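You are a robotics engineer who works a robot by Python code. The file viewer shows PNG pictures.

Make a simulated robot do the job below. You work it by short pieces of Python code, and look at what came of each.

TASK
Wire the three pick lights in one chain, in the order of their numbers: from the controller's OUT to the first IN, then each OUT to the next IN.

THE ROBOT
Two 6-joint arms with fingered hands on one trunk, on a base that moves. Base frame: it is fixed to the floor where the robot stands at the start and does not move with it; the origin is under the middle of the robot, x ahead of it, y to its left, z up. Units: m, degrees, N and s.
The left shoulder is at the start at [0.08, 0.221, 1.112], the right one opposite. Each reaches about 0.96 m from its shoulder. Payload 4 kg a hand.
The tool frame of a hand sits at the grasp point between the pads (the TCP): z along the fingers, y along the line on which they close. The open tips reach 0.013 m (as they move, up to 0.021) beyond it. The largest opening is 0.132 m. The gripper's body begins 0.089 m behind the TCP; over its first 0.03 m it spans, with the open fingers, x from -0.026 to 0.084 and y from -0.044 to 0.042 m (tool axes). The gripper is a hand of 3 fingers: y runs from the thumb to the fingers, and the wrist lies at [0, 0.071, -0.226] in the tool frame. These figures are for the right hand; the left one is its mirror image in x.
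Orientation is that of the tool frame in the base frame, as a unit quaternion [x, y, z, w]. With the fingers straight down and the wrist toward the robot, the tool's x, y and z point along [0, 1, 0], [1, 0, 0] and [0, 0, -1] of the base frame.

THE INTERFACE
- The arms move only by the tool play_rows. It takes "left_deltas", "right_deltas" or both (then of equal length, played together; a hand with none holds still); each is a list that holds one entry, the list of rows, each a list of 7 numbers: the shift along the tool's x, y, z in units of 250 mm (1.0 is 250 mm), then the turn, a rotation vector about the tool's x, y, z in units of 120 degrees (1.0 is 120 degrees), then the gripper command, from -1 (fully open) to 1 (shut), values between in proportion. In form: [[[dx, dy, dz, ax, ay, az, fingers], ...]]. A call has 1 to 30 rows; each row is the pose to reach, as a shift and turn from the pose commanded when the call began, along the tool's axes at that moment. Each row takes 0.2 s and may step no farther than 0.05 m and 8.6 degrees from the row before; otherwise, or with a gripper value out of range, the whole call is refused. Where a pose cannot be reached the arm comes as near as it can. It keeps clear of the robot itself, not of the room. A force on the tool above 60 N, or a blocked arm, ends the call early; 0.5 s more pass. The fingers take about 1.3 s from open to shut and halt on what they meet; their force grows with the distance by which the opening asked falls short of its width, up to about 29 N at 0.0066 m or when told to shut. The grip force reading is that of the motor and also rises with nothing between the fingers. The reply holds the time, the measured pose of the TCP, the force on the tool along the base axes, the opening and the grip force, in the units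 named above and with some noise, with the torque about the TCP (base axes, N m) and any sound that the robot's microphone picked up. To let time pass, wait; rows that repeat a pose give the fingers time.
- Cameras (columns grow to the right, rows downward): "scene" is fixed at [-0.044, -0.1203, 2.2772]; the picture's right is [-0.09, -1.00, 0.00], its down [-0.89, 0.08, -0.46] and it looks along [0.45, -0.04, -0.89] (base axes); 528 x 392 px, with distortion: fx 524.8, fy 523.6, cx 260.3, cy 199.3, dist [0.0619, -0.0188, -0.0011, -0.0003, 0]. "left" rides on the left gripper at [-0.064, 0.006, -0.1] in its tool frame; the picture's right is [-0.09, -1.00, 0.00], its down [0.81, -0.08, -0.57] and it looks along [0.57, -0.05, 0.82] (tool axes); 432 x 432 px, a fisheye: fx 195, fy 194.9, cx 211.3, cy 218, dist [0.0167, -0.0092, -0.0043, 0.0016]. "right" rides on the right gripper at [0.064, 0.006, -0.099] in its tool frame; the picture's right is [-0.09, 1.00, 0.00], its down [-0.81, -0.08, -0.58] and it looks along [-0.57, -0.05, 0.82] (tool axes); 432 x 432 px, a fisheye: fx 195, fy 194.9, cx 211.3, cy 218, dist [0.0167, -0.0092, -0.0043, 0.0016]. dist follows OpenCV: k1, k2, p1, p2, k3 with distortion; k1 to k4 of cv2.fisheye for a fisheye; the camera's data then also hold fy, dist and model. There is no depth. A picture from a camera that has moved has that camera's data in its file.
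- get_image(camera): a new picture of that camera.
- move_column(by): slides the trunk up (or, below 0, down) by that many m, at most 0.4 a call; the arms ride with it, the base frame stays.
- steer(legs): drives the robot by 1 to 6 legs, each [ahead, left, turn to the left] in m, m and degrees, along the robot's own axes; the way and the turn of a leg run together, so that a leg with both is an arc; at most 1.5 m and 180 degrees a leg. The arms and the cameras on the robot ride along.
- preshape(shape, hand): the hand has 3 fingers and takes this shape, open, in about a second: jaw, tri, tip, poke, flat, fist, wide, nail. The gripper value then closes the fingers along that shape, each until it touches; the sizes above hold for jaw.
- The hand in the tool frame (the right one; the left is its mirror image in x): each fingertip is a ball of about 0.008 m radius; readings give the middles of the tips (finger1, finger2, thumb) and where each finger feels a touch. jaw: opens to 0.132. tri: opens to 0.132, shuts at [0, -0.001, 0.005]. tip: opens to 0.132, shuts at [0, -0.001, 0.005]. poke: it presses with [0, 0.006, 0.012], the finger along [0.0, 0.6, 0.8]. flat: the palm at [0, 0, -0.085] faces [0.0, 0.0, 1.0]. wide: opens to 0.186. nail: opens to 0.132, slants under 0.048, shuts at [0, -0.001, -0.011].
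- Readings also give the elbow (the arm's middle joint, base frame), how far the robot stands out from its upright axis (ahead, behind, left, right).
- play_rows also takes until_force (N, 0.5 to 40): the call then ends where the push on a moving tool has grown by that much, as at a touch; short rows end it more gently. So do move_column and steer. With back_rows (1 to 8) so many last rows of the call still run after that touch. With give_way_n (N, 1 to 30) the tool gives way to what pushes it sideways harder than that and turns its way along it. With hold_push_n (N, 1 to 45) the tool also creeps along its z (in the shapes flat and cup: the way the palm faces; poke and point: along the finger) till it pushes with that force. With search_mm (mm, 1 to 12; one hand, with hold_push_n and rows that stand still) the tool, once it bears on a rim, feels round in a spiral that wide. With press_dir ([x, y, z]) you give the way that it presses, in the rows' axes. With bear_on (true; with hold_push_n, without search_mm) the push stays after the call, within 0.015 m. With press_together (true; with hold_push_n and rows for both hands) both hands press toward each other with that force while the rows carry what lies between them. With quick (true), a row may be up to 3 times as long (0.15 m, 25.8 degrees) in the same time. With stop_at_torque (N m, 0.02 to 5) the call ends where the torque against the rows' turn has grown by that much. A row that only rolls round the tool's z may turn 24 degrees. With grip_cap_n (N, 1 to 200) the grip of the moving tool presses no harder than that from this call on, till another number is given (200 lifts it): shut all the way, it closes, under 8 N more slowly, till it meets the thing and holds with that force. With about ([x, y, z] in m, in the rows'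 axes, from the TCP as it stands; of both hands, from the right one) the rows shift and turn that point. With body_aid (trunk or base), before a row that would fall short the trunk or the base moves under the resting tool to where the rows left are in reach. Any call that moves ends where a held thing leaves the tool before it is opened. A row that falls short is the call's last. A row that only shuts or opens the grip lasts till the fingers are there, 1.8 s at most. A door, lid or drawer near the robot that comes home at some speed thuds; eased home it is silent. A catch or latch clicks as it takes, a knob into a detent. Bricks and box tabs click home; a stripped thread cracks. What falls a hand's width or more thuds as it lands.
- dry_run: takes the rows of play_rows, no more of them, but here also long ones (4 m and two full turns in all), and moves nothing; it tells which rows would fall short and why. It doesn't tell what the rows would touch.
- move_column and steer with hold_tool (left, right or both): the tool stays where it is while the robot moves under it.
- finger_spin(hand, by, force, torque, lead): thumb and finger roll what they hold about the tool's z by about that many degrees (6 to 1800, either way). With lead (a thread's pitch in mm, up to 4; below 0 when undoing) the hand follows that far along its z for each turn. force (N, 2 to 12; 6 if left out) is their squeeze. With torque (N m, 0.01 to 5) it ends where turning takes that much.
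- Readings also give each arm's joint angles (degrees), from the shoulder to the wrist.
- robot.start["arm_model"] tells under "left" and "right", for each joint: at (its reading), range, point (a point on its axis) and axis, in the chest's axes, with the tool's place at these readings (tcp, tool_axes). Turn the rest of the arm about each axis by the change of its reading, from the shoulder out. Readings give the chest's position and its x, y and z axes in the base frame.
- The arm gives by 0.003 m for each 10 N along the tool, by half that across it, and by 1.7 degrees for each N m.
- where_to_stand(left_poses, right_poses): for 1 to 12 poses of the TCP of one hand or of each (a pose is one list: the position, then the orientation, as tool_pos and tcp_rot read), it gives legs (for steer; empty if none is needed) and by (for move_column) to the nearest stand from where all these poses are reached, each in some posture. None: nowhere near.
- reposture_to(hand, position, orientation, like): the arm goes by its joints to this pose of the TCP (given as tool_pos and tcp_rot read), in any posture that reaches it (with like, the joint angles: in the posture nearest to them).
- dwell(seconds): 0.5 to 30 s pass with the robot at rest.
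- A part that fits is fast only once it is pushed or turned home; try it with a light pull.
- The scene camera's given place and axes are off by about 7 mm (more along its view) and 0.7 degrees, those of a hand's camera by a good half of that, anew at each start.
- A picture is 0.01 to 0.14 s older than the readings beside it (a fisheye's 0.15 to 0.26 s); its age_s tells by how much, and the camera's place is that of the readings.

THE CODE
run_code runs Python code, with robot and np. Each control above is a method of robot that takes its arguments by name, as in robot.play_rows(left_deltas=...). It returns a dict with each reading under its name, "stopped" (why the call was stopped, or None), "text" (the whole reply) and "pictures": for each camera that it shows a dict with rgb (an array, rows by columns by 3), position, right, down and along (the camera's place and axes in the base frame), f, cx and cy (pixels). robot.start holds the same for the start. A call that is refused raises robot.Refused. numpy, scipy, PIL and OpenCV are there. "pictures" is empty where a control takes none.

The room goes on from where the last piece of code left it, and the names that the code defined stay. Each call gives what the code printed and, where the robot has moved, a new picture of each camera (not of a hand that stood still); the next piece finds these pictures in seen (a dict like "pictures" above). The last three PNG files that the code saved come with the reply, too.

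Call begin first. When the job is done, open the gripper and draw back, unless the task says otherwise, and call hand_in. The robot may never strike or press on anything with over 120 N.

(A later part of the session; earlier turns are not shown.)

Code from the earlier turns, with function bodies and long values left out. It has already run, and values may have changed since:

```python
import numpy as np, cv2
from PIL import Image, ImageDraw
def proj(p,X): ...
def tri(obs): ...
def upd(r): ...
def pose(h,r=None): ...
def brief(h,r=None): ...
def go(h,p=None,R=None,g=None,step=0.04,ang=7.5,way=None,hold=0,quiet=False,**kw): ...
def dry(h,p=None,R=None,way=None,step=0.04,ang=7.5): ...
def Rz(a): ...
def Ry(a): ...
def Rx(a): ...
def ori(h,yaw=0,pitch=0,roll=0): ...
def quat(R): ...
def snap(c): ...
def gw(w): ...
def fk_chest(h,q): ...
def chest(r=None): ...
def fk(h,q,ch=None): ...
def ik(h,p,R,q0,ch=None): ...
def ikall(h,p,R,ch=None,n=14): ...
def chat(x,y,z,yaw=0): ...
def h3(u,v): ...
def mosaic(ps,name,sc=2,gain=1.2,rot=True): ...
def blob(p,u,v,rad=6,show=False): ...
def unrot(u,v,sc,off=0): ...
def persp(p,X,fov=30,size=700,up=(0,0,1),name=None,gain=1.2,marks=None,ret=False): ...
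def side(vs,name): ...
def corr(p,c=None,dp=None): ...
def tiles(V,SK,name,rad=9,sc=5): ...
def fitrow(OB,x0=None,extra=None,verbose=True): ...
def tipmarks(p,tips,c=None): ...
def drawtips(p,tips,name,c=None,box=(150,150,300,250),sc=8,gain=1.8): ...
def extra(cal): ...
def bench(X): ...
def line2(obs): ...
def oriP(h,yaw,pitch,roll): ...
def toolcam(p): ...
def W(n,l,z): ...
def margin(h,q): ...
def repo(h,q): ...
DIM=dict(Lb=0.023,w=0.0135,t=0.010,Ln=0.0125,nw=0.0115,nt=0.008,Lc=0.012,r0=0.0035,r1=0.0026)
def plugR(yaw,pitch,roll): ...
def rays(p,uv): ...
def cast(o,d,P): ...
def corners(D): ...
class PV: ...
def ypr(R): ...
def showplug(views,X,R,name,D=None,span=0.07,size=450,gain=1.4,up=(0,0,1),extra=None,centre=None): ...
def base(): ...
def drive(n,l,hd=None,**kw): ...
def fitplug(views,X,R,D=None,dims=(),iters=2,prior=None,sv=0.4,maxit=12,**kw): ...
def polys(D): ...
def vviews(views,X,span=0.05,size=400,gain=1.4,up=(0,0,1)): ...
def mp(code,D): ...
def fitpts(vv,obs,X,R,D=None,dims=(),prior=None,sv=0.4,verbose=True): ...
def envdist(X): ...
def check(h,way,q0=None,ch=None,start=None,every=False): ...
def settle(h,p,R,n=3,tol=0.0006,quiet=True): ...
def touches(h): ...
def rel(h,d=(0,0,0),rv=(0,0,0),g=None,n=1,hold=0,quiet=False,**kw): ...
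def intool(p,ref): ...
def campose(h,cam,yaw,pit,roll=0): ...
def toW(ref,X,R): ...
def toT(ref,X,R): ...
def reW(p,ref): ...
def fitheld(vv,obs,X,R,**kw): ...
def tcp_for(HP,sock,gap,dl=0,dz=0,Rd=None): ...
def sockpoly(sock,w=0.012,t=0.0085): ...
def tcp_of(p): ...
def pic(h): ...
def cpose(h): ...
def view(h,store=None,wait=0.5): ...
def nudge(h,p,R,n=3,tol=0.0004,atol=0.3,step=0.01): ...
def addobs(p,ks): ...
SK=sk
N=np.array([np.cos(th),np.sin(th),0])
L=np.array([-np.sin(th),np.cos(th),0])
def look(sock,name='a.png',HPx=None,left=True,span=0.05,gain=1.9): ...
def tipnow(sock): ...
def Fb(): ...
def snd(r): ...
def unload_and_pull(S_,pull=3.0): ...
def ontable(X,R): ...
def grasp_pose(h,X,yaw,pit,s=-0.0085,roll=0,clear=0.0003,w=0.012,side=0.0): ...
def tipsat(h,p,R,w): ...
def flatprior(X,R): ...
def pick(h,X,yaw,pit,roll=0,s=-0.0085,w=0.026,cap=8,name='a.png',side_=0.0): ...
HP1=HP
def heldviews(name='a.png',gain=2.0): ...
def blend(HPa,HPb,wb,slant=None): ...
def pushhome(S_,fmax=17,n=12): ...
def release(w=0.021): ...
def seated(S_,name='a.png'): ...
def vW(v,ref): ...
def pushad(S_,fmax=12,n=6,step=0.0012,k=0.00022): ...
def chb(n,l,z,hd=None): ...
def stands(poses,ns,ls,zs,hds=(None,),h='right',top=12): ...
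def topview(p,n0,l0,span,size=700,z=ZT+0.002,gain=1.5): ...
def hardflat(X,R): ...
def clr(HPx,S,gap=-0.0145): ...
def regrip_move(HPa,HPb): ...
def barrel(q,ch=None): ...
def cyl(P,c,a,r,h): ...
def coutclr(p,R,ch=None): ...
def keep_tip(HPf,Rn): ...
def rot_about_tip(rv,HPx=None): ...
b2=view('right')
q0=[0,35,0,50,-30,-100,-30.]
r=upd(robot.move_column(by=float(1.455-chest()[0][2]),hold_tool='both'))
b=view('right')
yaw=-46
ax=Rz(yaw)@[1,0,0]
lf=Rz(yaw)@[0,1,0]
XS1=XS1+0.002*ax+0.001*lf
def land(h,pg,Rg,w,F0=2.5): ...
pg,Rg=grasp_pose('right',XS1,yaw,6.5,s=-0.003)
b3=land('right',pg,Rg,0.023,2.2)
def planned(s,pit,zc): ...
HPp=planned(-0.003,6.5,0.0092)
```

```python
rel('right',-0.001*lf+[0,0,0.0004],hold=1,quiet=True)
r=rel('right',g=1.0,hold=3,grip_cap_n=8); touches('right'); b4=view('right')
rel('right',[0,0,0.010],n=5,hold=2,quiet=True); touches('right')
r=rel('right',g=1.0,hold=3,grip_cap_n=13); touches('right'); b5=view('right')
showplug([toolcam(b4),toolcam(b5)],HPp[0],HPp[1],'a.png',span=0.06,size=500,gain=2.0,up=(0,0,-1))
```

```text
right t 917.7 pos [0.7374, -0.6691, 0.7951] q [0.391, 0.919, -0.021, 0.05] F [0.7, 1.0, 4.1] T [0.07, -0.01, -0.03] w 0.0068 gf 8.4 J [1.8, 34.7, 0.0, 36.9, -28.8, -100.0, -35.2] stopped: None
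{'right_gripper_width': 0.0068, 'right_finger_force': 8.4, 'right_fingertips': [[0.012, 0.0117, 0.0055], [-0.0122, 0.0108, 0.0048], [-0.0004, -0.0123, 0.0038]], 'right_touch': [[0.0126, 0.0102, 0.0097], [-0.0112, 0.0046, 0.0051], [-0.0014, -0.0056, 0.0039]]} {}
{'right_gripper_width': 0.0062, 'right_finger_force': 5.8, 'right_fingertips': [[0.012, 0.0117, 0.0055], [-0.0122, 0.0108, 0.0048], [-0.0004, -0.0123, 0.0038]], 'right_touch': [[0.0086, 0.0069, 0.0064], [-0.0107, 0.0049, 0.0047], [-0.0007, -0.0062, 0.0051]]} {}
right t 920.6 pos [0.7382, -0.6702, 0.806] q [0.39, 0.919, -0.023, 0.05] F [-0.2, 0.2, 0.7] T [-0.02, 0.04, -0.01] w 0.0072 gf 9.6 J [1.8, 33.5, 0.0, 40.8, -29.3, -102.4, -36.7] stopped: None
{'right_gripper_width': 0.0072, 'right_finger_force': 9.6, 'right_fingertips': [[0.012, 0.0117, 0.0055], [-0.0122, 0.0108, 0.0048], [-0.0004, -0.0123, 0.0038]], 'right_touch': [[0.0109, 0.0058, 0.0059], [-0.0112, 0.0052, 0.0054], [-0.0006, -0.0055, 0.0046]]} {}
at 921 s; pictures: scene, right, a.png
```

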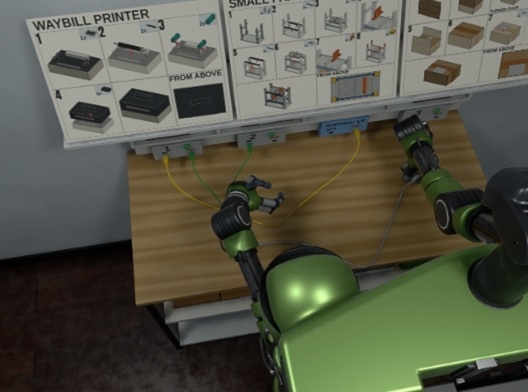

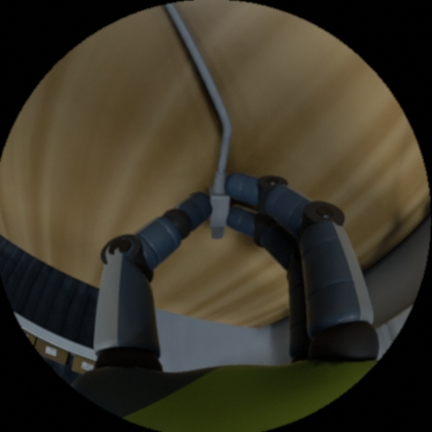

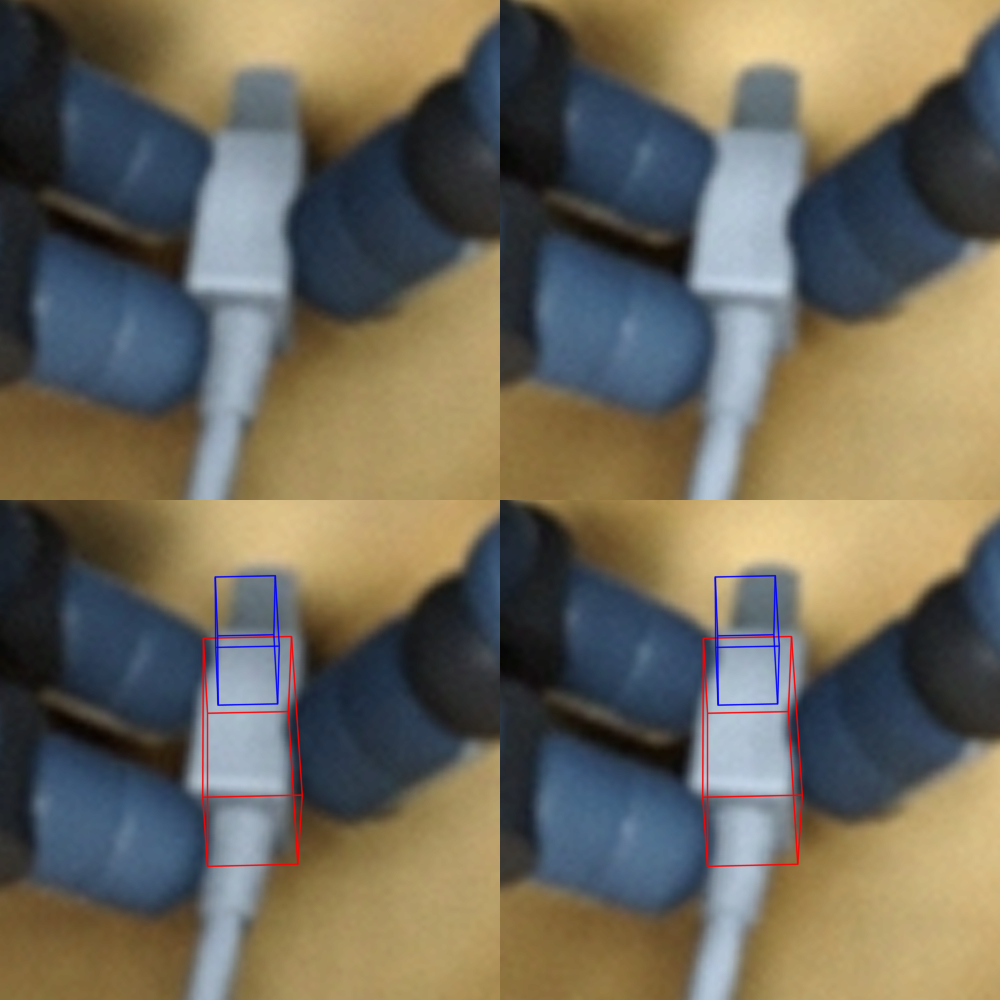

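```python
p0,R0=pose('right')
w=[(p0+[0,0,0.008]+0.008*N,oriP('right',-10,7,0),None),(W(-0.145,-0.18,0.822),oriP('right',30,10,10),None)]
check('right',w); go('right',way=w,step=0.012,ang=7); touches('right')
r=upd(robot.move_column(by=float(1.32-chest()[0][2]),hold_tool='both'))
drive(-0.762,-0.11,hd=base()[1],hold_tool='right'); brief('right'); touches('right'); print(bench(pose('left')[0]))
b6=view('right')
showplug([toolcam(b5),toolcam(b6)],HPp[0],HPp[1],'a.png',span=0.06,size=500,gain=2.0,up=(0,0,-1))
```

```text
rows 11 end q [   9.   18.   69.  -23.  -65. -113.] margin 15.078 @0; ikerr -0.000 @10; jump -8.416 @10; wrist 0.107 ledge@1; elbow 0.334 ledge@0; fore 0.147 ledge@0; tcp 0.026 table@0; cam 0.105 table@0;
right t 924.2 pos [0.7512, -0.681, 0.8221] q [-0.25, 0.96, 0.106, 0.064] F [0.4, 0.5, 1.3] T [-0.01, 0.03, 0.04] w 0.0072 gf 9.1 J [9.5, 17.1, 0.0, 70.5, -22.4, -64.5, -113.5] stopped: None
{'right_gripper_width': 0.0072, 'right_finger_force': 9.1, 'right_fingertips': [[0.012, 0.0117, 0.0055], [-0.0114, 0.0098, 0.005], [-0.0004, -0.0123, 0.0038]], 'right_touch': [[0.0108, 0.0062, 0.0056], [-0.0113, 0.0051, 0.005], [-0.0004, -0.0055, 0.0041]]} {}
base [-0.759  -0.1109] 5.8 None [0.641, 0.29, 0.361, 0.31]
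right t 932.1 pos [0.7495, -0.6793, 0.822] q [-0.247, 0.961, 0.106, 0.064] F [0.3, 0.3, 0.1] T [0.02, 0.01, 0.01] w 0.0072 gf 9.3 J [-18.1, 20.5, 0.0, 87.3, -29.3, -94.5, -97.2] stopped: None
{'right_gripper_width': 0.0072, 'right_finger_force': 9.3, 'right_fingertips': [[0.012, 0.0117, 0.0055], [-0.0114, 0.0098, 0.005], [-0.0004, -0.0123, 0.0038]], 'right_touch': [[0.0101, 0.0065, 0.0052], [-0.0109, 0.0055, 0.0057], [-0.0006, -0.0064, 0.0043]]} {}
[-0.2264  0.0749  0.9956]
at 933 s; pictures: scene, right, left, a.png
```

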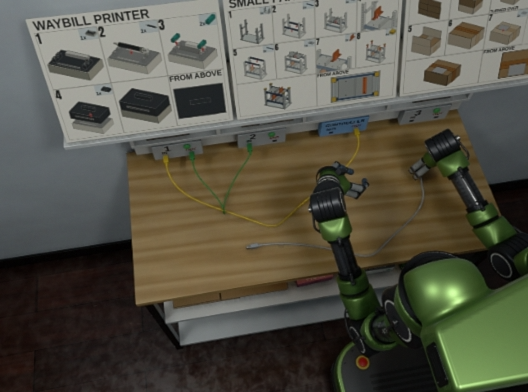

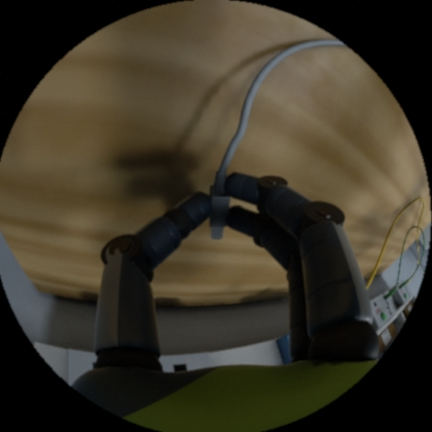

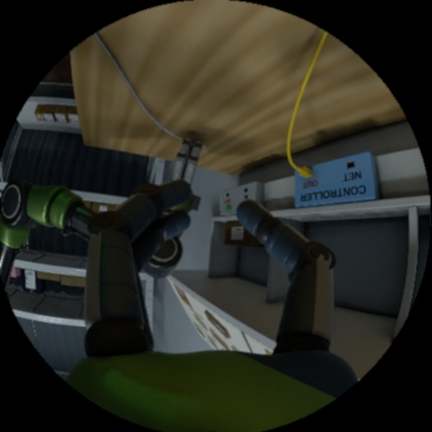

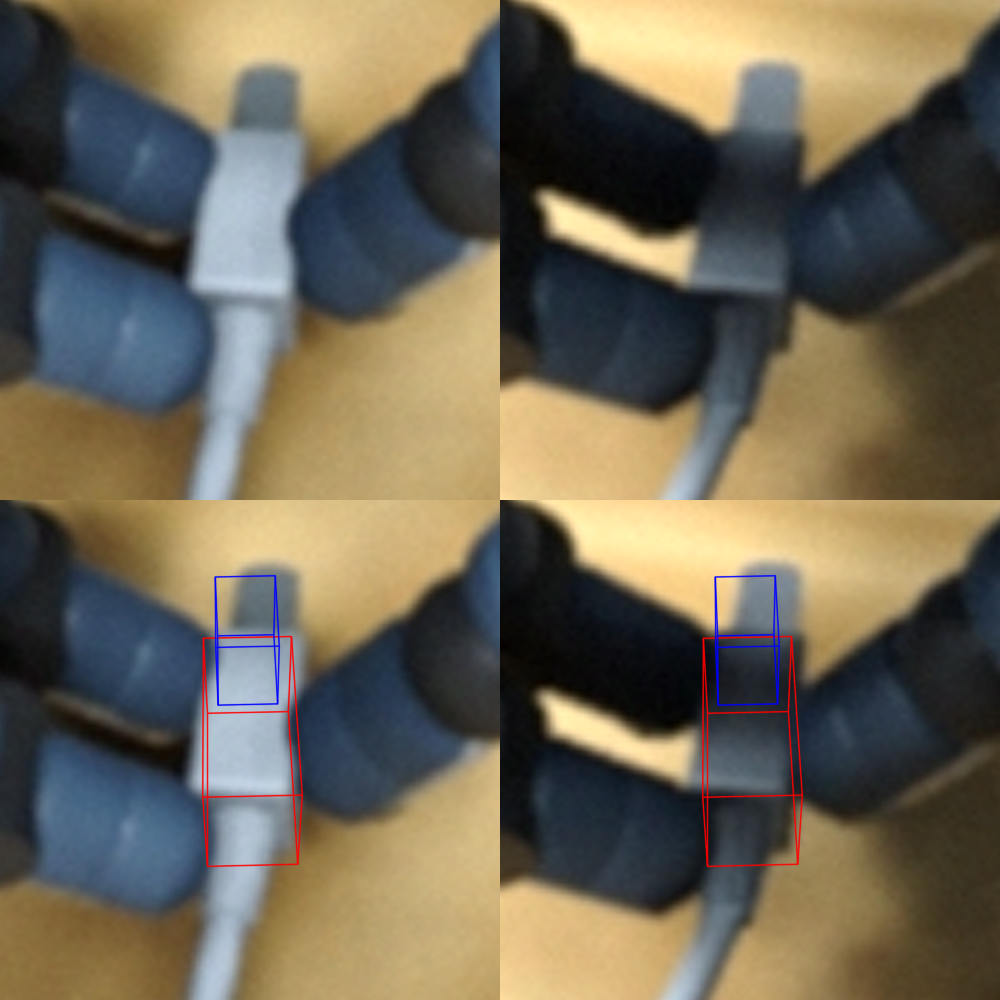

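```python
def mkHP(c,slant,yawh,roll):
    """plug pose in tool: slant (nose away from palm), yawh (nose to fingers +), roll (thin dir's z component, deg)"""
    a=np.array([-1,np.tan(np.radians(yawh)),np.tan(np.radians(slant))]); a/=np.linalg.norm(a)
    t=np.array([0,1,np.tan(np.radians(roll))]); t-=a*(t@a); t/=np.linalg.norm(t)
    return np.array(c,float),np.stack([a,np.cross(t,a),t],1)
def descHP(H): 
    R=H[1]; return 'c %s slant %.1f yawh %.1f roll %.1f'%(np.round(H[0]*1e3,1),np.degrees(np.arcsin(R[2,0])),np.degrees(np.arcsin(R[1,0])),np.degrees(np.arcsin(R[2,2])))
print(descHP(HP1))
def heldviews2(HPx,name='a.png',gain=1.9):
    pr,_=pose('right'); pc=pr+0.006*N+0.009*L; hd=Rz(-60)@[1,0,0]
    p1,R1=campose('left',pc-0.135*hd+[0,0,0.05],-60,50); p1=p1+0.03*L+[0,0,0.03]
    p2,R2=campose('left',pc-0.075*hd+[0,0,0.118],-60,48)
    w=[(p1+0.05*L+[0,0,0.03],R1,None),(p1,R1,None)]
    check('left',w+[(p1-0.01*L+[0,0,0.03],R1,None),(p2,R2,None)])
    go('left',way=w,quiet=True); b3=view('left')
    go('left',way=[(p1-0.01*L+[0,0,0.03],R1,None),(p2,R2,None)],quiet=True); b4=view('left'); a5=pic('right'); ref=a5['tcp']
    Xw,Rw=toW(ref,*HPx); vs=[corr(a5),corr(b3),corr(b4)]
    showplug(vs,Xw,Rw,name,span=0.06,size=520,gain=gain)
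    return ref,vs,vviews(vs,Xw,0.06,520),Xw,Rw
HPe=mkHP([-0.0042,-0.0005,0.009],6,-8,7); print(descHP(HPe))
S_=SK['3in']; ps,Rs=tcp_for(HPe,S_,0.075)
w=[(W(-0.135,-0.18,0.85),oriP('right',45,15,52),None),(ps,Rs,None)]
check('right',w); go('right',way=w,step=0.02,ang=6); touches('right')
r=upd(robot.move_column(by=float(1.255-chest()[0][2]),hold_tool='both')); print(r['stopped'],r['chest position'])
ref,vs,vv,Xw,Rw=heldviews2(HPe); touches('right')
```

```text
c [-8.9  0.1 10.1] slant 8.0 yawh -4.1 roll 6.5
c [-4.2 -0.5  9. ] slant 5.9 yawh -8.0 roll 7.8
rows 13 end q [  10.   28.   55.   58.  -85. -103.] margin 19.080 @4; ikerr -0.000 @4; jump -8.090 @0; wrist 0.083 ledge@3; elbow 0.226 table@0; fore 0.152 ledge@5; tcp 0.046 table@0; cam 0.064 table@12;
right t 936.6 pos [0.7949, -0.6872, 0.8905] q [-0.037, 0.656, 0.752, 0.054] F [0.6, 0.6, -0.8] T [0.01, 0.01, -0.01] w 0.0069 gf 9.1 J [10.3, 28.2, 0.0, 54.9, 58.5, -84.7, -103.6] stopped: None
{'right_gripper_width': 0.0069, 'right_finger_force': 9.1, 'right_fingertips': [[0.0121, 0.011, 0.0051], [-0.0114, 0.0098, 0.005], [-0.0004, -0.0123, 0.0038]], 'right_touch': [[0.0101, 0.0054, 0.0055], [-0.0108, 0.0049, 0.0055], [-0.0013, -0.0056, 0.0043]]} {}
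None [0.1385, -0.6653, 1.2569]
rows 11 end q [ -24.   31.   98.   -6.  -70. -114.] margin 15.617 @0; ikerr -0.000 @9; jump -5.773 @10; wrist 0.095 ledge@10; elbow 0.168 table@5; fore 0.193 ledge@10; tcp 0.075 face@10; cam 0.108 face@10;
{'right_gripper_width': 0.0069, 'right_finger_force': 9.1, 'right_fingertips': [[0.0121, 0.011, 0.0051], [-0.0114, 0.0098, 0.005], [-0.0004, -0.0123, 0.0038]], 'right_touch': [[0.0103, 0.0056, 0.0062], [-0.0105, 0.0043, 0.0055], [-0.0018, -0.006, 0.0042]]} {}
at 943 s; pictures: scene, right, left, a.png
```

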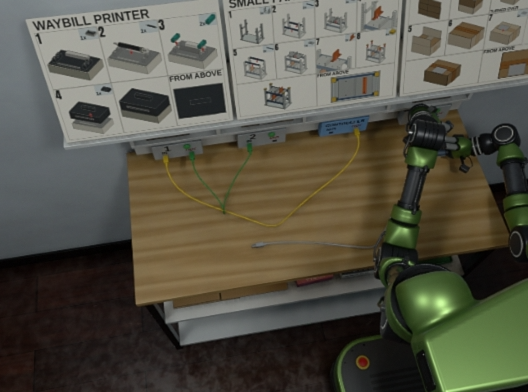

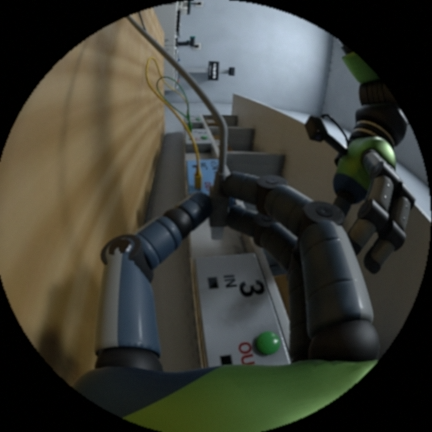

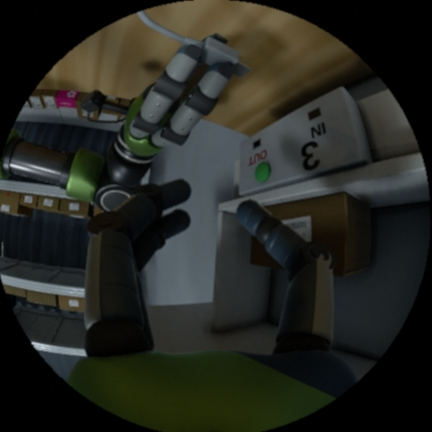

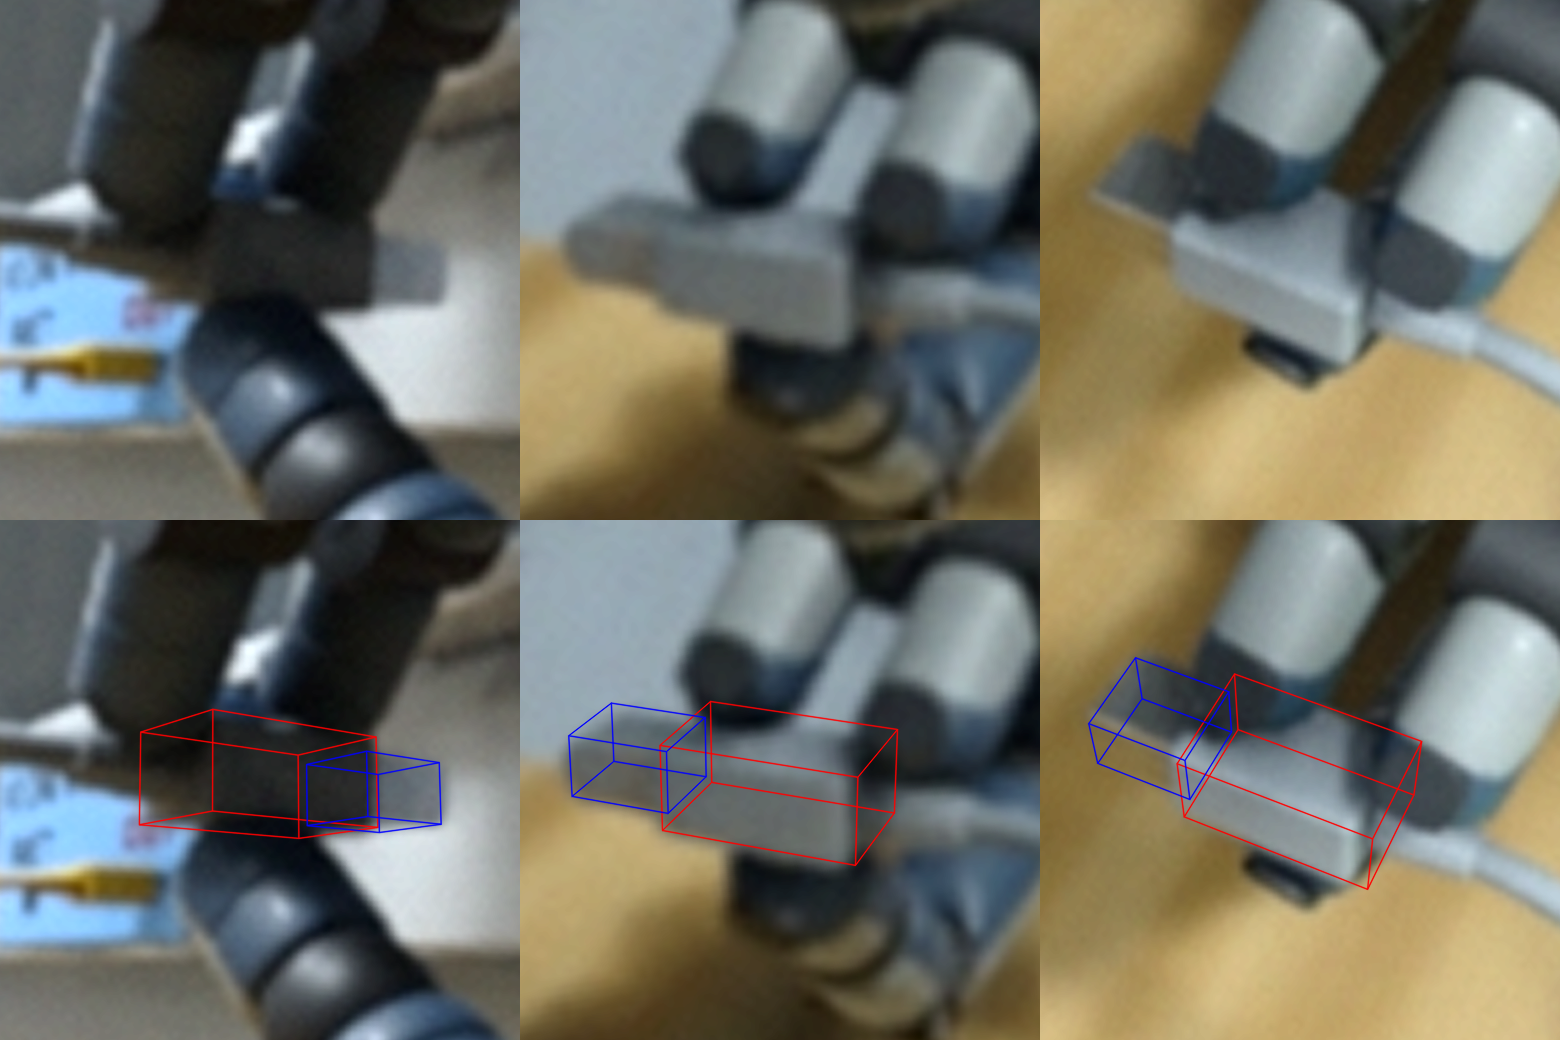

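```python
obs=[{'bf-+':(373,213),'bf--':(370,310),'nf-+':(438,240),'nf--':(436,303),'br-+':(210,198)},
{'bf++':(140,237),'bf+-':(142,310),'br++':(330,258),'br+-':(330,348),'nf++':(55,225),'nf+-':(57,277),'nf-+':(102,197)},
{'bf++':(133,240),'bf+-':(136,290),'br++':(315,310),'br+-':(310,365),'br-+':(360,213),'nf++':(58,193),'nf-+':(103,133)}]
X,R=fitheld(vv,obs,Xw,Rw)
HPfit=toT(ref,X,R); print(descHP(HPfit))
showplug(vs,X,R,'a.png',span=0.06,size=520,gain=1.9)
for sl in (5,7): print(sl,clr(keep_tip(HPfit,blend(HPfit,HPe,0,slant=sl)[1]),S_,-0.006))
```

```text
X [ 0.8003 -0.6778  0.8915] ypr [ 3.8 -0.2  1.1] {} rms mm 0.54 sd mm [0.6 0.8 0.7] sd deg [1.6 0.6 0.6] dv [-0.8 -0.8 -0.1  0.1 -0.9 -0.7]
own-camera shift mm [-0.7613 -0.753 ]
c [-4.2 -0.6  8.9] slant 4.5 yawh -8.2 roll 6.8
5 {'tip': [-4, -188, 908], 'f30': [-7, -224, 922], 'f60': [-10, -254, 928], 'f90': [-11, -283, 925], 'body': [-8, -328, 880], 'wrist': [-53, -419, 936]}
7 {'tip': [-4, -187, 908], 'f30': [-8, -223, 922], 'f60': [-13, -254, 928], 'f90': [-15, -283, 925], 'body': [-13, -327, 880], 'wrist': [-61, -417, 936]}
at 943 s; pictures: a.png
```

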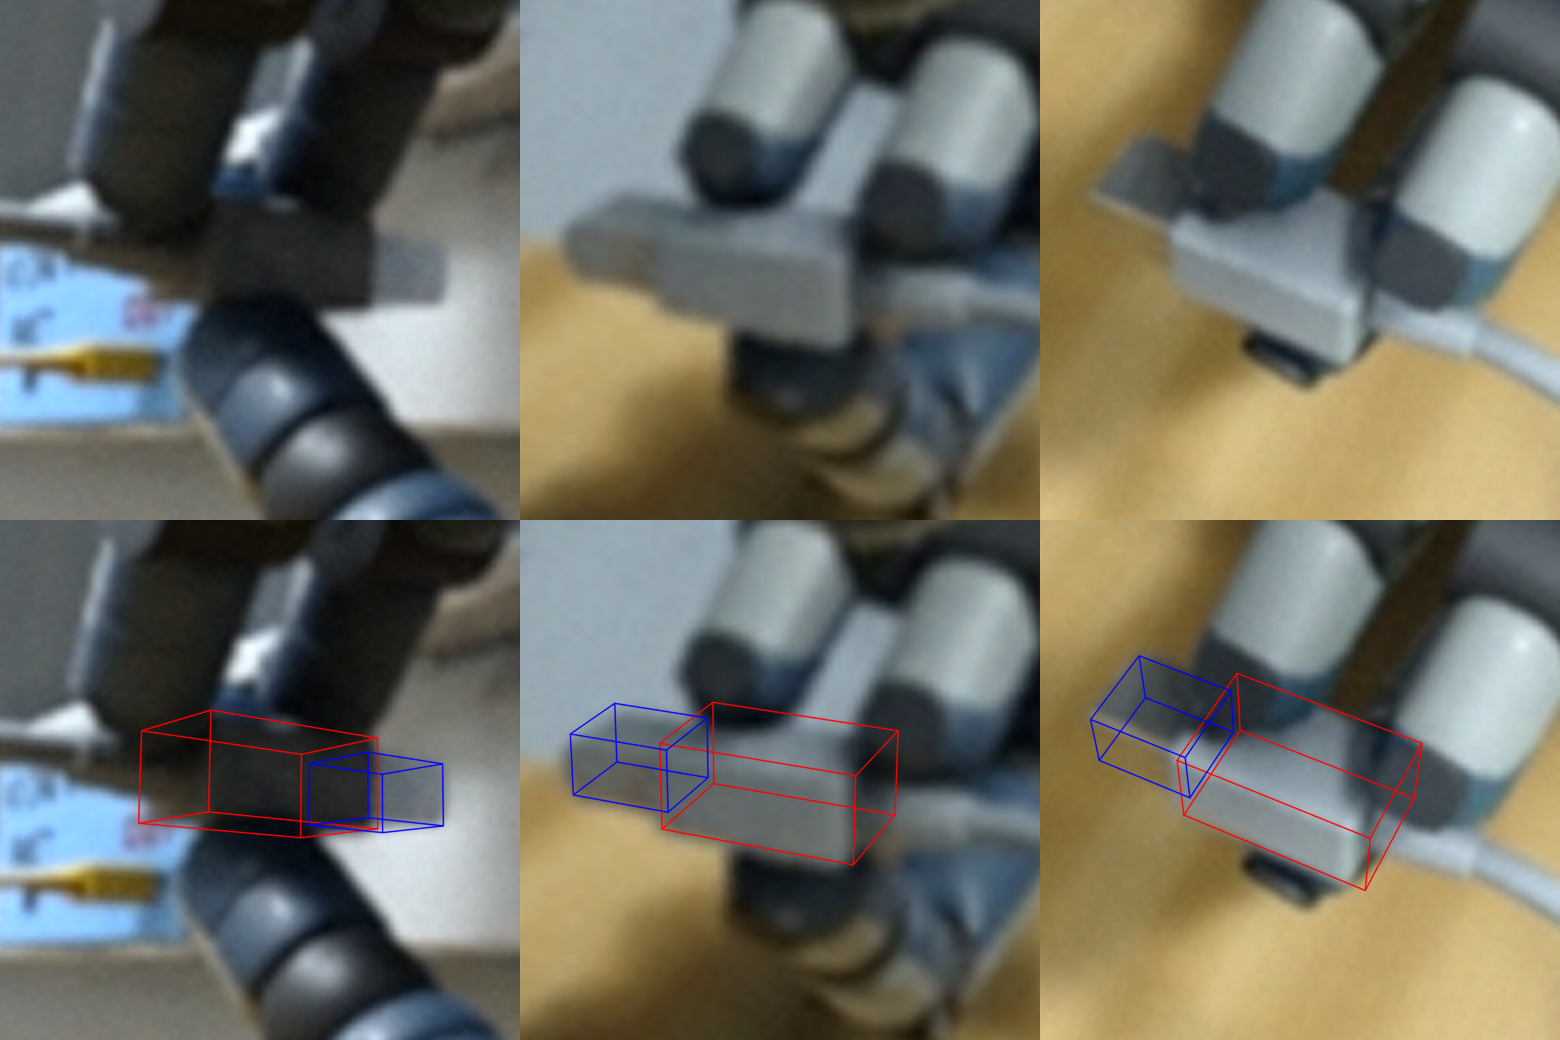

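```python
ims=[pic('right') for i in range(6)]
def avgpic(ims):
    p=dict(ims[0]); p['rgb']=np.clip(np.mean([i['rgb'].astype(float) for i in ims],0),0,255).astype(np.uint8); return p
pa=avgpic(ims); tc=toolcam(pa)
def overlay(v,H,col=(255,0,0)):
    im=v['rgb'].copy()
    for C in corners(DIM):
        m=proj(v,C@H[1].T+H[0])
        for i,j in[(0,1),(1,2),(2,3),(3,0),(4,5),(5,6),(6,7),(7,4),(0,4),(1,5),(2,6),(3,7)]:
            cv2.line(im,tuple(np.round(m[i]*8).astype(int)),tuple(np.round(m[j]*8).astype(int)),col,1,cv2.LINE_AA,3)
    return im
v=vviews([tc],HPfit[0]+[-0.005,0,0],0.045,520,3.2,up=(0,1,0))[0]
Image.fromarray(np.hstack([v['rgb'],overlay(v,mkHP(HPfit[0],4.5,-8.2,6)),overlay(v,mkHP(HPfit[0],4.5,-8.2,1.5))])).save('a.png')
X,R=toW(ref,*HPfit)
out=[]
for vw in vviews(vs[1:],X,0.045,520,2.0):
    out.append(np.hstack([vw['rgb']]+[overlay(vw,toW(ref,*mkHP(HPfit[0],4.5,-8.2,rr))) for rr in (6,1.5)]))
Image.fromarray(np.vstack(out)).save('b.png')
```

```text
at 943 s; pictures: a.png, b.png
```

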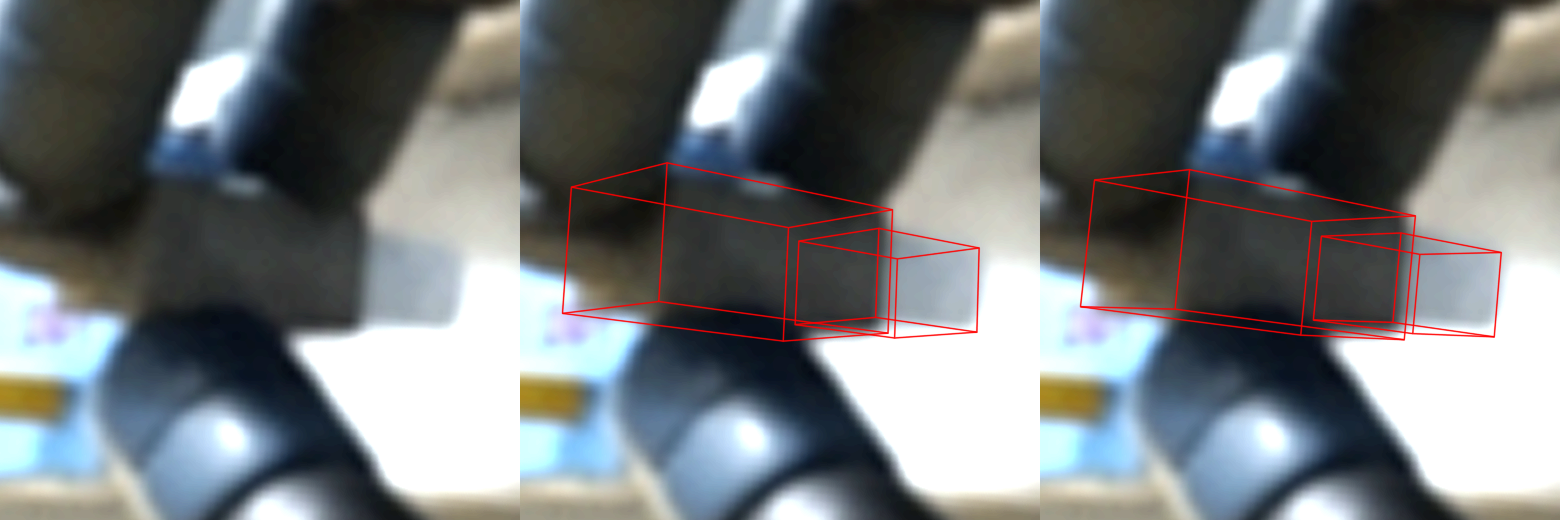

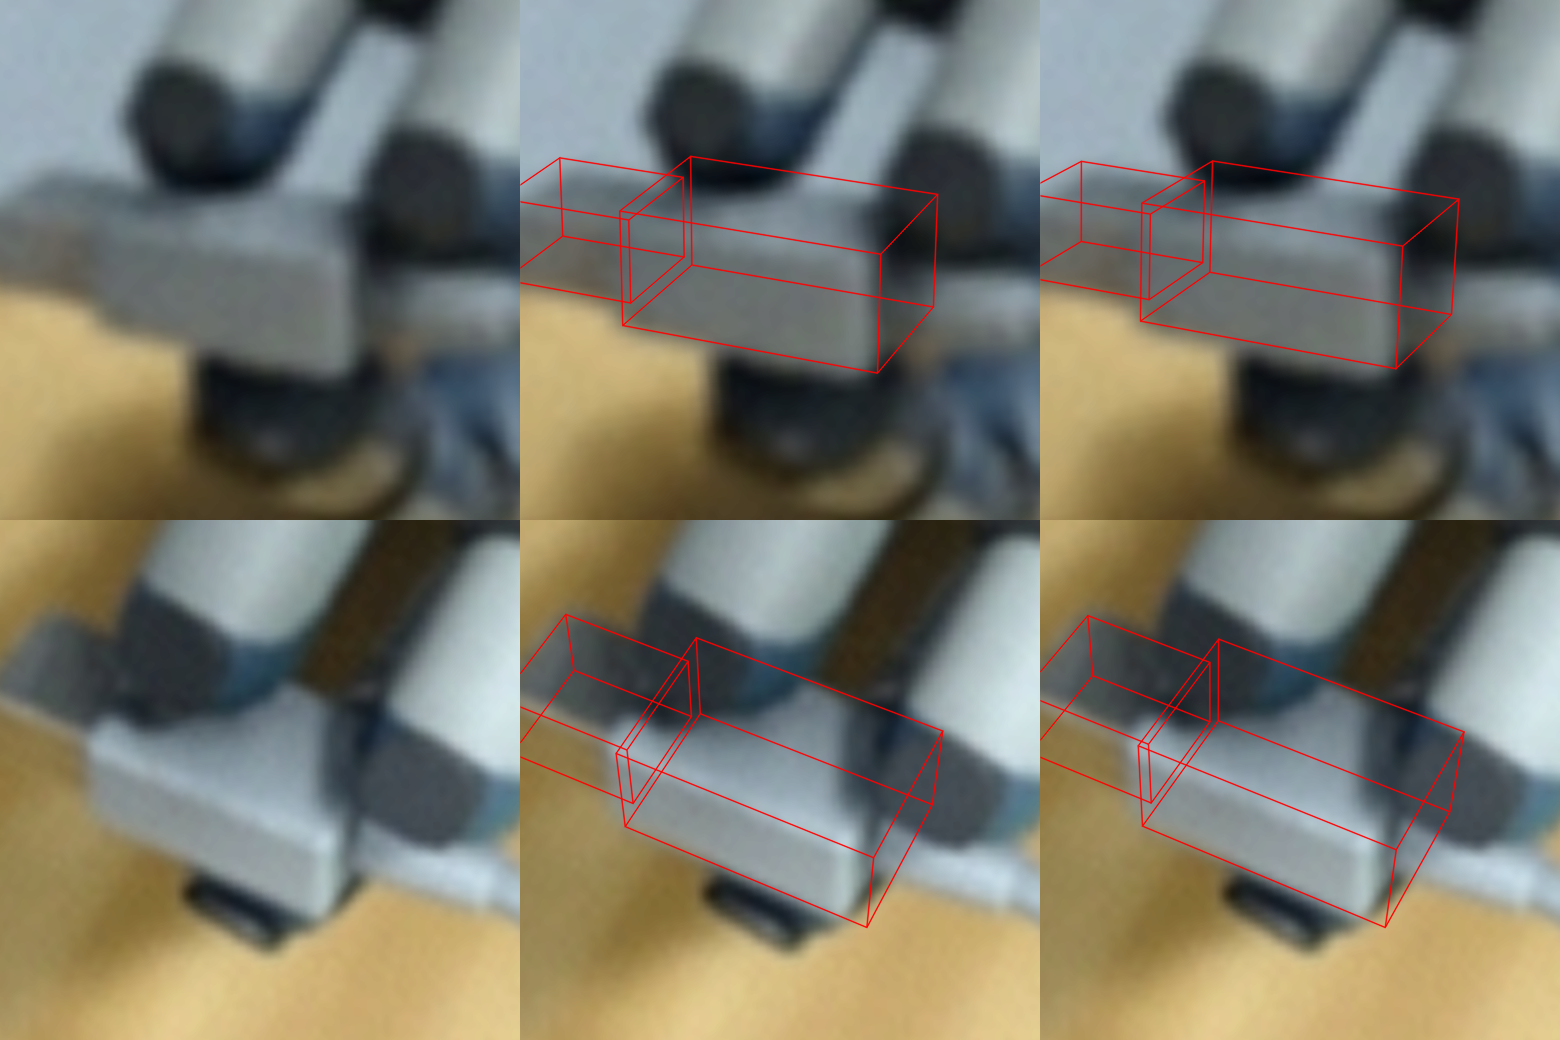

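```python
HP=keep_tip(HPfit,mkHP(HPfit[0],5.8,-8.2,2.7)[1]); print(descHP(HP),clr(HP,S_,-0.006))
p_,R_=tcp_for(HP,S_,0.010); p_in,R_in=tcp_for(HP,S_,-0.007)
check('right',[(p_,R_,None),(p_in,R_in,None)])
rel('left',[0,0,.012],quiet=True)
p2,R2=tcp_for(HP,S_,0.025)
go('right',way=[(p2,R2,None),(p_,R_,None)],step=0.015,ang=4,hold=2)
print(tipnow(S_)); touches('right')
vs=look(S_)
```

```text
c [-4.2 -0.6  8.4] slant 5.7 yawh -8.2 roll 3.5 {'tip': [-4, -187, 908], 'f30': [-7, -222, 924], 'f60': [-11, -252, 933], 'f90': [-12, -281, 931], 'body': [-10, -328, 889], 'wrist': [-56, -416, 950]}
rows 3 end q [   8.   44.   41.   54.  -84. -101.] margin 26.154 @0; ikerr -0.000 @1; jump -10.332 @1; wrist 0.078 face@2; elbow 0.182 table@0; fore 0.153 table@0; tcp 0.022 face@2; cam 0.067 table@0;
right t 945.1 pos [0.8598, -0.6792, 0.8942] q [-0.042, 0.685, 0.726, 0.051] F [-0.3, 0.4, 0.3] T [0.02, -0.02, -0.01] w 0.0069 gf 9.4 J [8.7, 39.3, 0.0, 50.7, 53.8, -87.0, -97.3] stopped: None
(array([-8.42  ,  1.3482,  0.5322]), array([  5.2,  -0.2, 179.9]))
{'right_gripper_width': 0.0069, 'right_finger_force': 9.4, 'right_fingertips': [[0.0121, 0.011, 0.0051], [-0.0114, 0.0098, 0.005], [-0.0004, -0.0123, 0.0038]], 'right_touch': [[0.0102, 0.006, 0.0065], [-0.0113, 0.0048, 0.0052], [-0.001, -0.0058, 0.0037]]} {}
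tip - socket (n,l,z) mm [-8.2  1.2  0.5] ypr [  5.2  -0.2 179.8] F [-0.4, 0.1, -0.2]
at 946 s; pictures: scene, right, left, a.png
```

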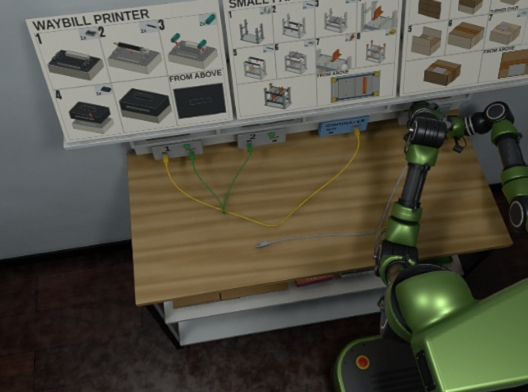

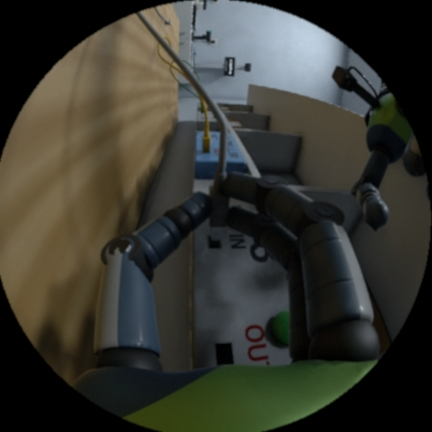

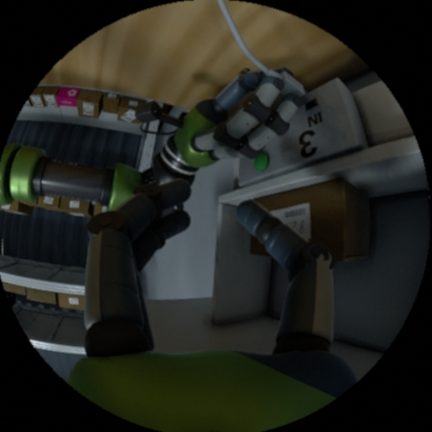

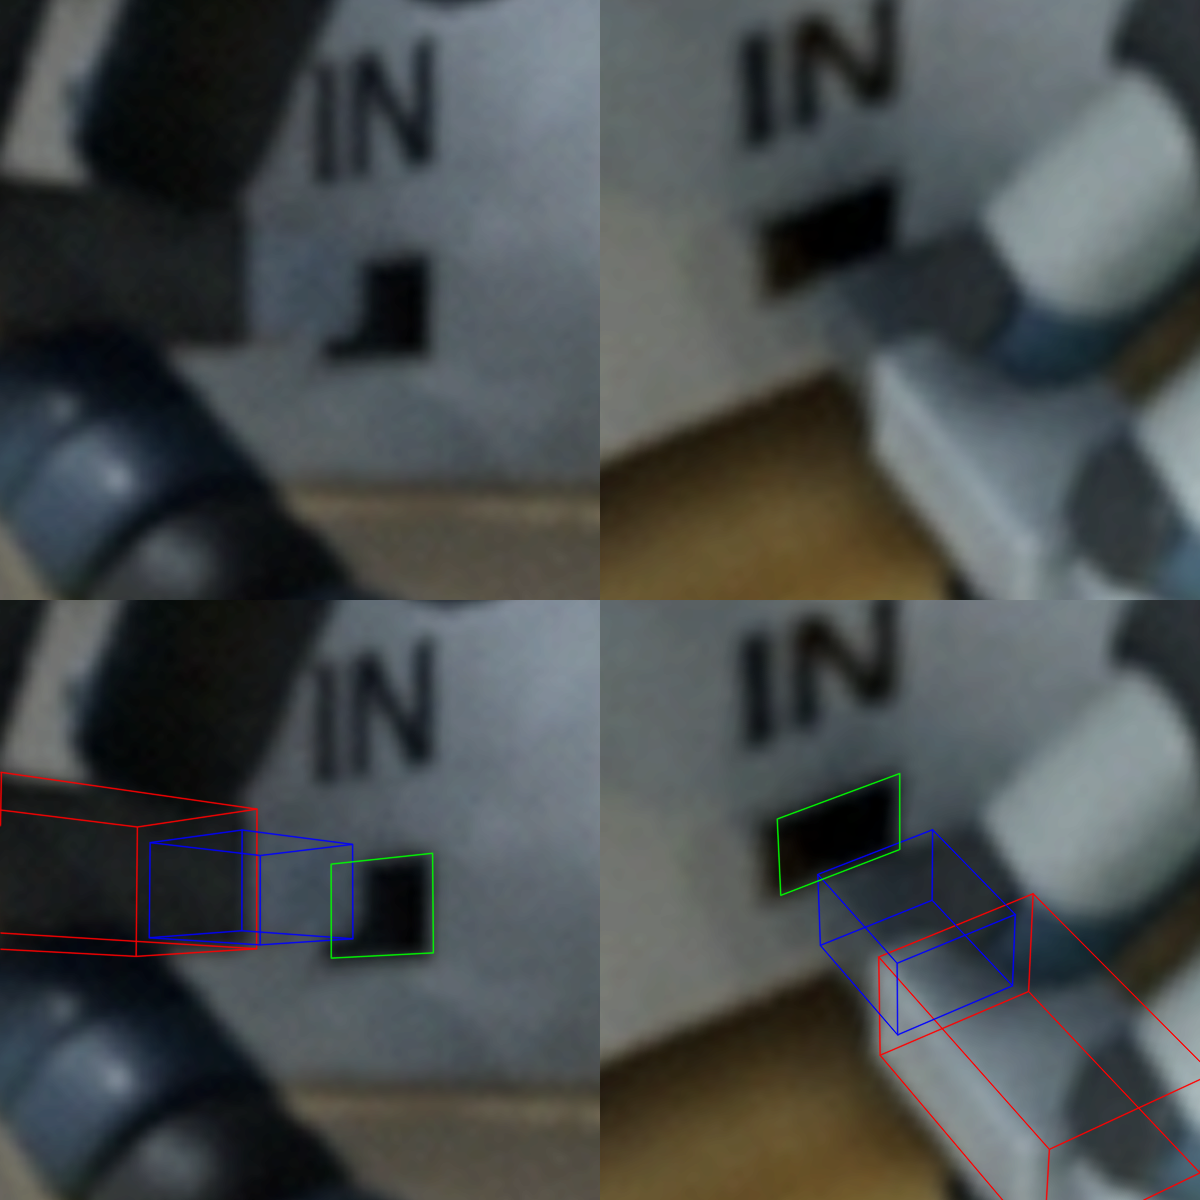

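```python
rel('right',0.006*N+0.0002*L+[0,0,-0.0008],n=4,hold=2,quiet=True,until_force=2)
print(tipnow(S_),Fb())
def look2(sock,name='a.png',span=0.04,gain=2.6,n=5):
    upd(robot.dwell(seconds=0.5)); a=avgpic([pic('right') for i in range(n)]); b=avgpic([pic('left') for i in range(n)])
    vs=[corr(a),corr(b)]; X,R=toW(a['tcp'],*HP); tip=X+R[:,0]*(DIM['Lb']/2+DIM['Ln'])
    print('tip - socket',np.round([(tip-sock)@N*1e3,(tip-sock)@L*1e3,(tip-sock)[2]*1e3],1),'ypr',ypr(R),'F',Fb())
    showplug(vs,X,R,name,span=span,size=600,gain=gain,extra=[sockpoly(sock)],centre=sock-0.008*N); return vs
vs=look2(S_)
```

```text
(array([-2.9063, -0.1306, -0.2973]), array([  5.1,  -0.2, 179.9])) [-0.6  0.6 -0.4]
tip - socket [-3.1  0.2 -0.3] ypr [  5.1  -0.2 179.9] F [-0.2  0.6 -0.4]
at 948 s; pictures: scene, right, a.png
```

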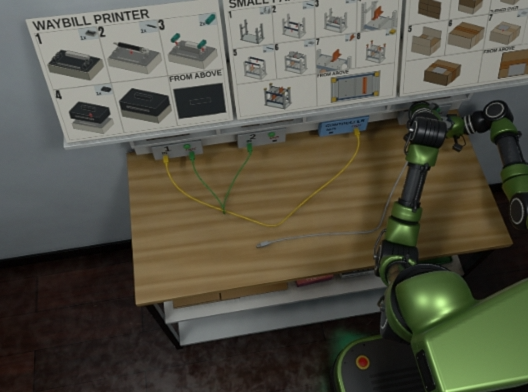

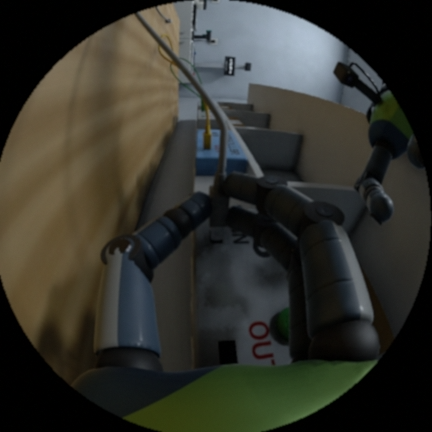

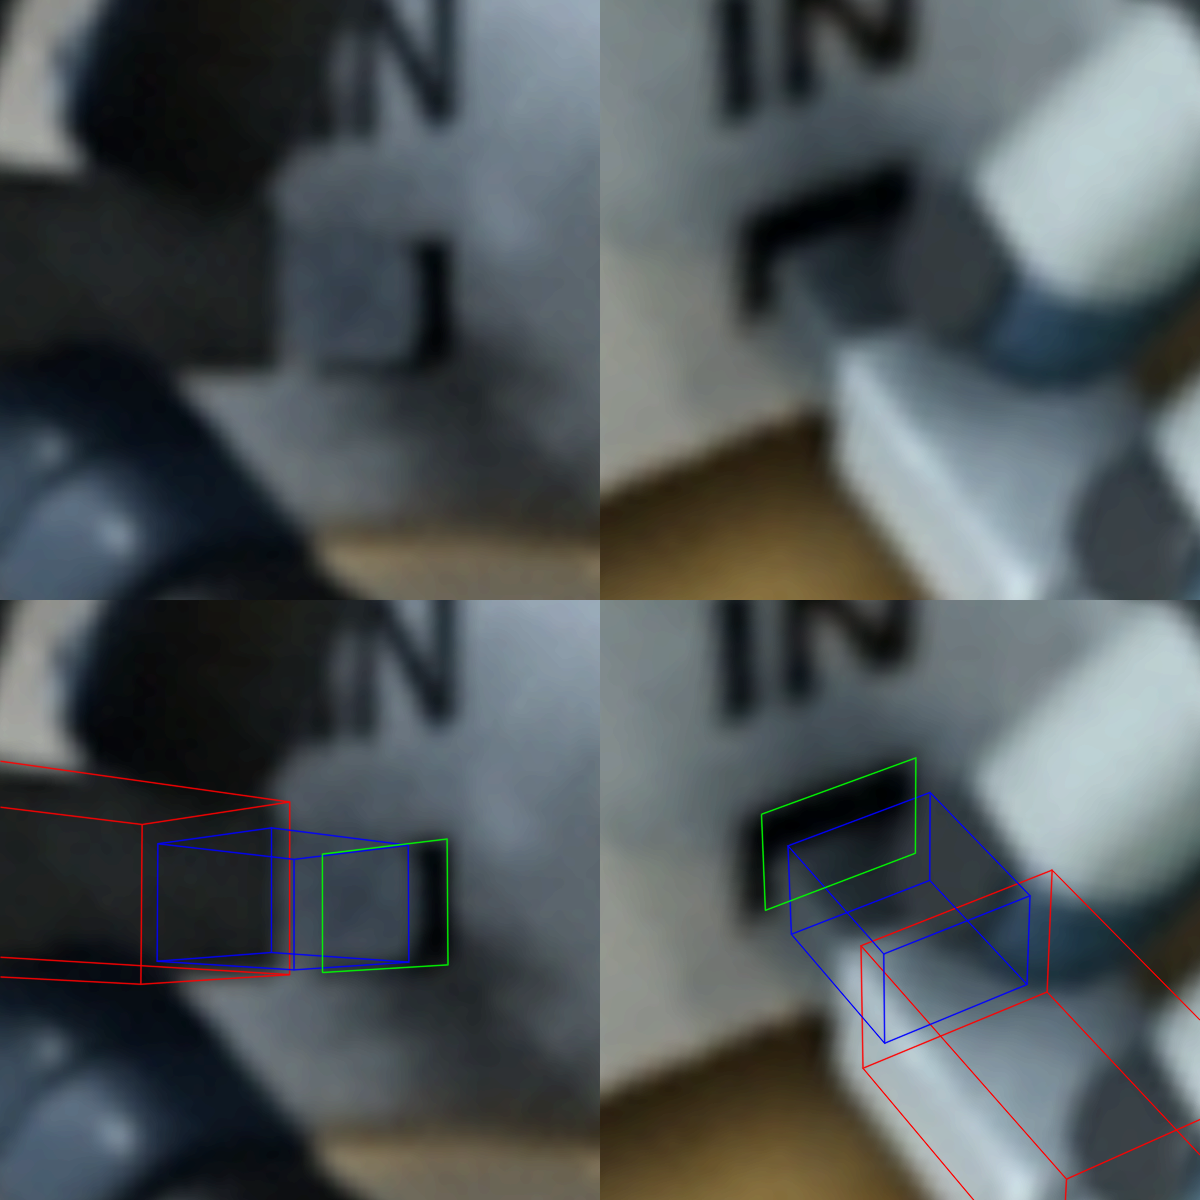

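```python
rel('right',[0,0,-0.0002],hold=1,quiet=True)
for i in range(4):
    r=rel('right',0.0016*N,n=2,hold=2,quiet=True,until_force=4); print(np.round(tipnow(S_)[0],1),Fb(),r['right_ft_torque'],r['right_finger_force'],r['stopped']); snd(r)
    if r['stopped'] or Fb()[0]<-3: break
pushad(S_,fmax=7,n=2); touches('right')
vs=look2(S_)
side(vviews(vs,SK['3out']+0.02*L+[0,0,0.03],0.12,600,2.2),'b.png')
```

```text
[-0.8  0.2  0. ] [-0.1 -0.8  1. ] [0.01, -0.01, 0.01] 9.4 None
[-0.   1.  -0.5] [ 0.1 -0.3  0.6] [0.01, 0.0, 0.02] 9.4 None
[ 2.3  1.9 -1.3] [-1.5  0.1  0. ] [0.03, 0.0, -0.03] 9.3 None
[1.9 0.8 0.1] [-2.5 -1.1  1.1] [0.02, -0.02, 0.03] 12.7 None
[3.4 1.4 0.8] [  5.3  -0.3 179.9] [-5.3 -0.6 -0.5] [-0.01, 0.0, -0.04] 12.8 None
[ 5.2  1.3 -0.6] [  5.2  -0.2 179.9] [-3.2 -0.8  0.4] [0.02, -0.05, -0.03] 12.2 None
{'right_gripper_width': 0.0061, 'right_finger_force': 12.2, 'right_fingertips': [[0.0121, 0.011, 0.0051], [-0.0115, 0.0094, 0.0049], [-0.0004, -0.0123, 0.0038]], 'right_touch': [[0.0089, 0.0064, 0.0062], [-0.0111, 0.0052, 0.0049], [-0.0004, -0.0073, 0.0045]]} {}
tip - socket [ 5.1  1.3 -0.6] ypr [  5.2  -0.2 179.9] F [-3.1  0.2  0.5]
at 956 s; pictures: scene, right, a.png, b.png
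```

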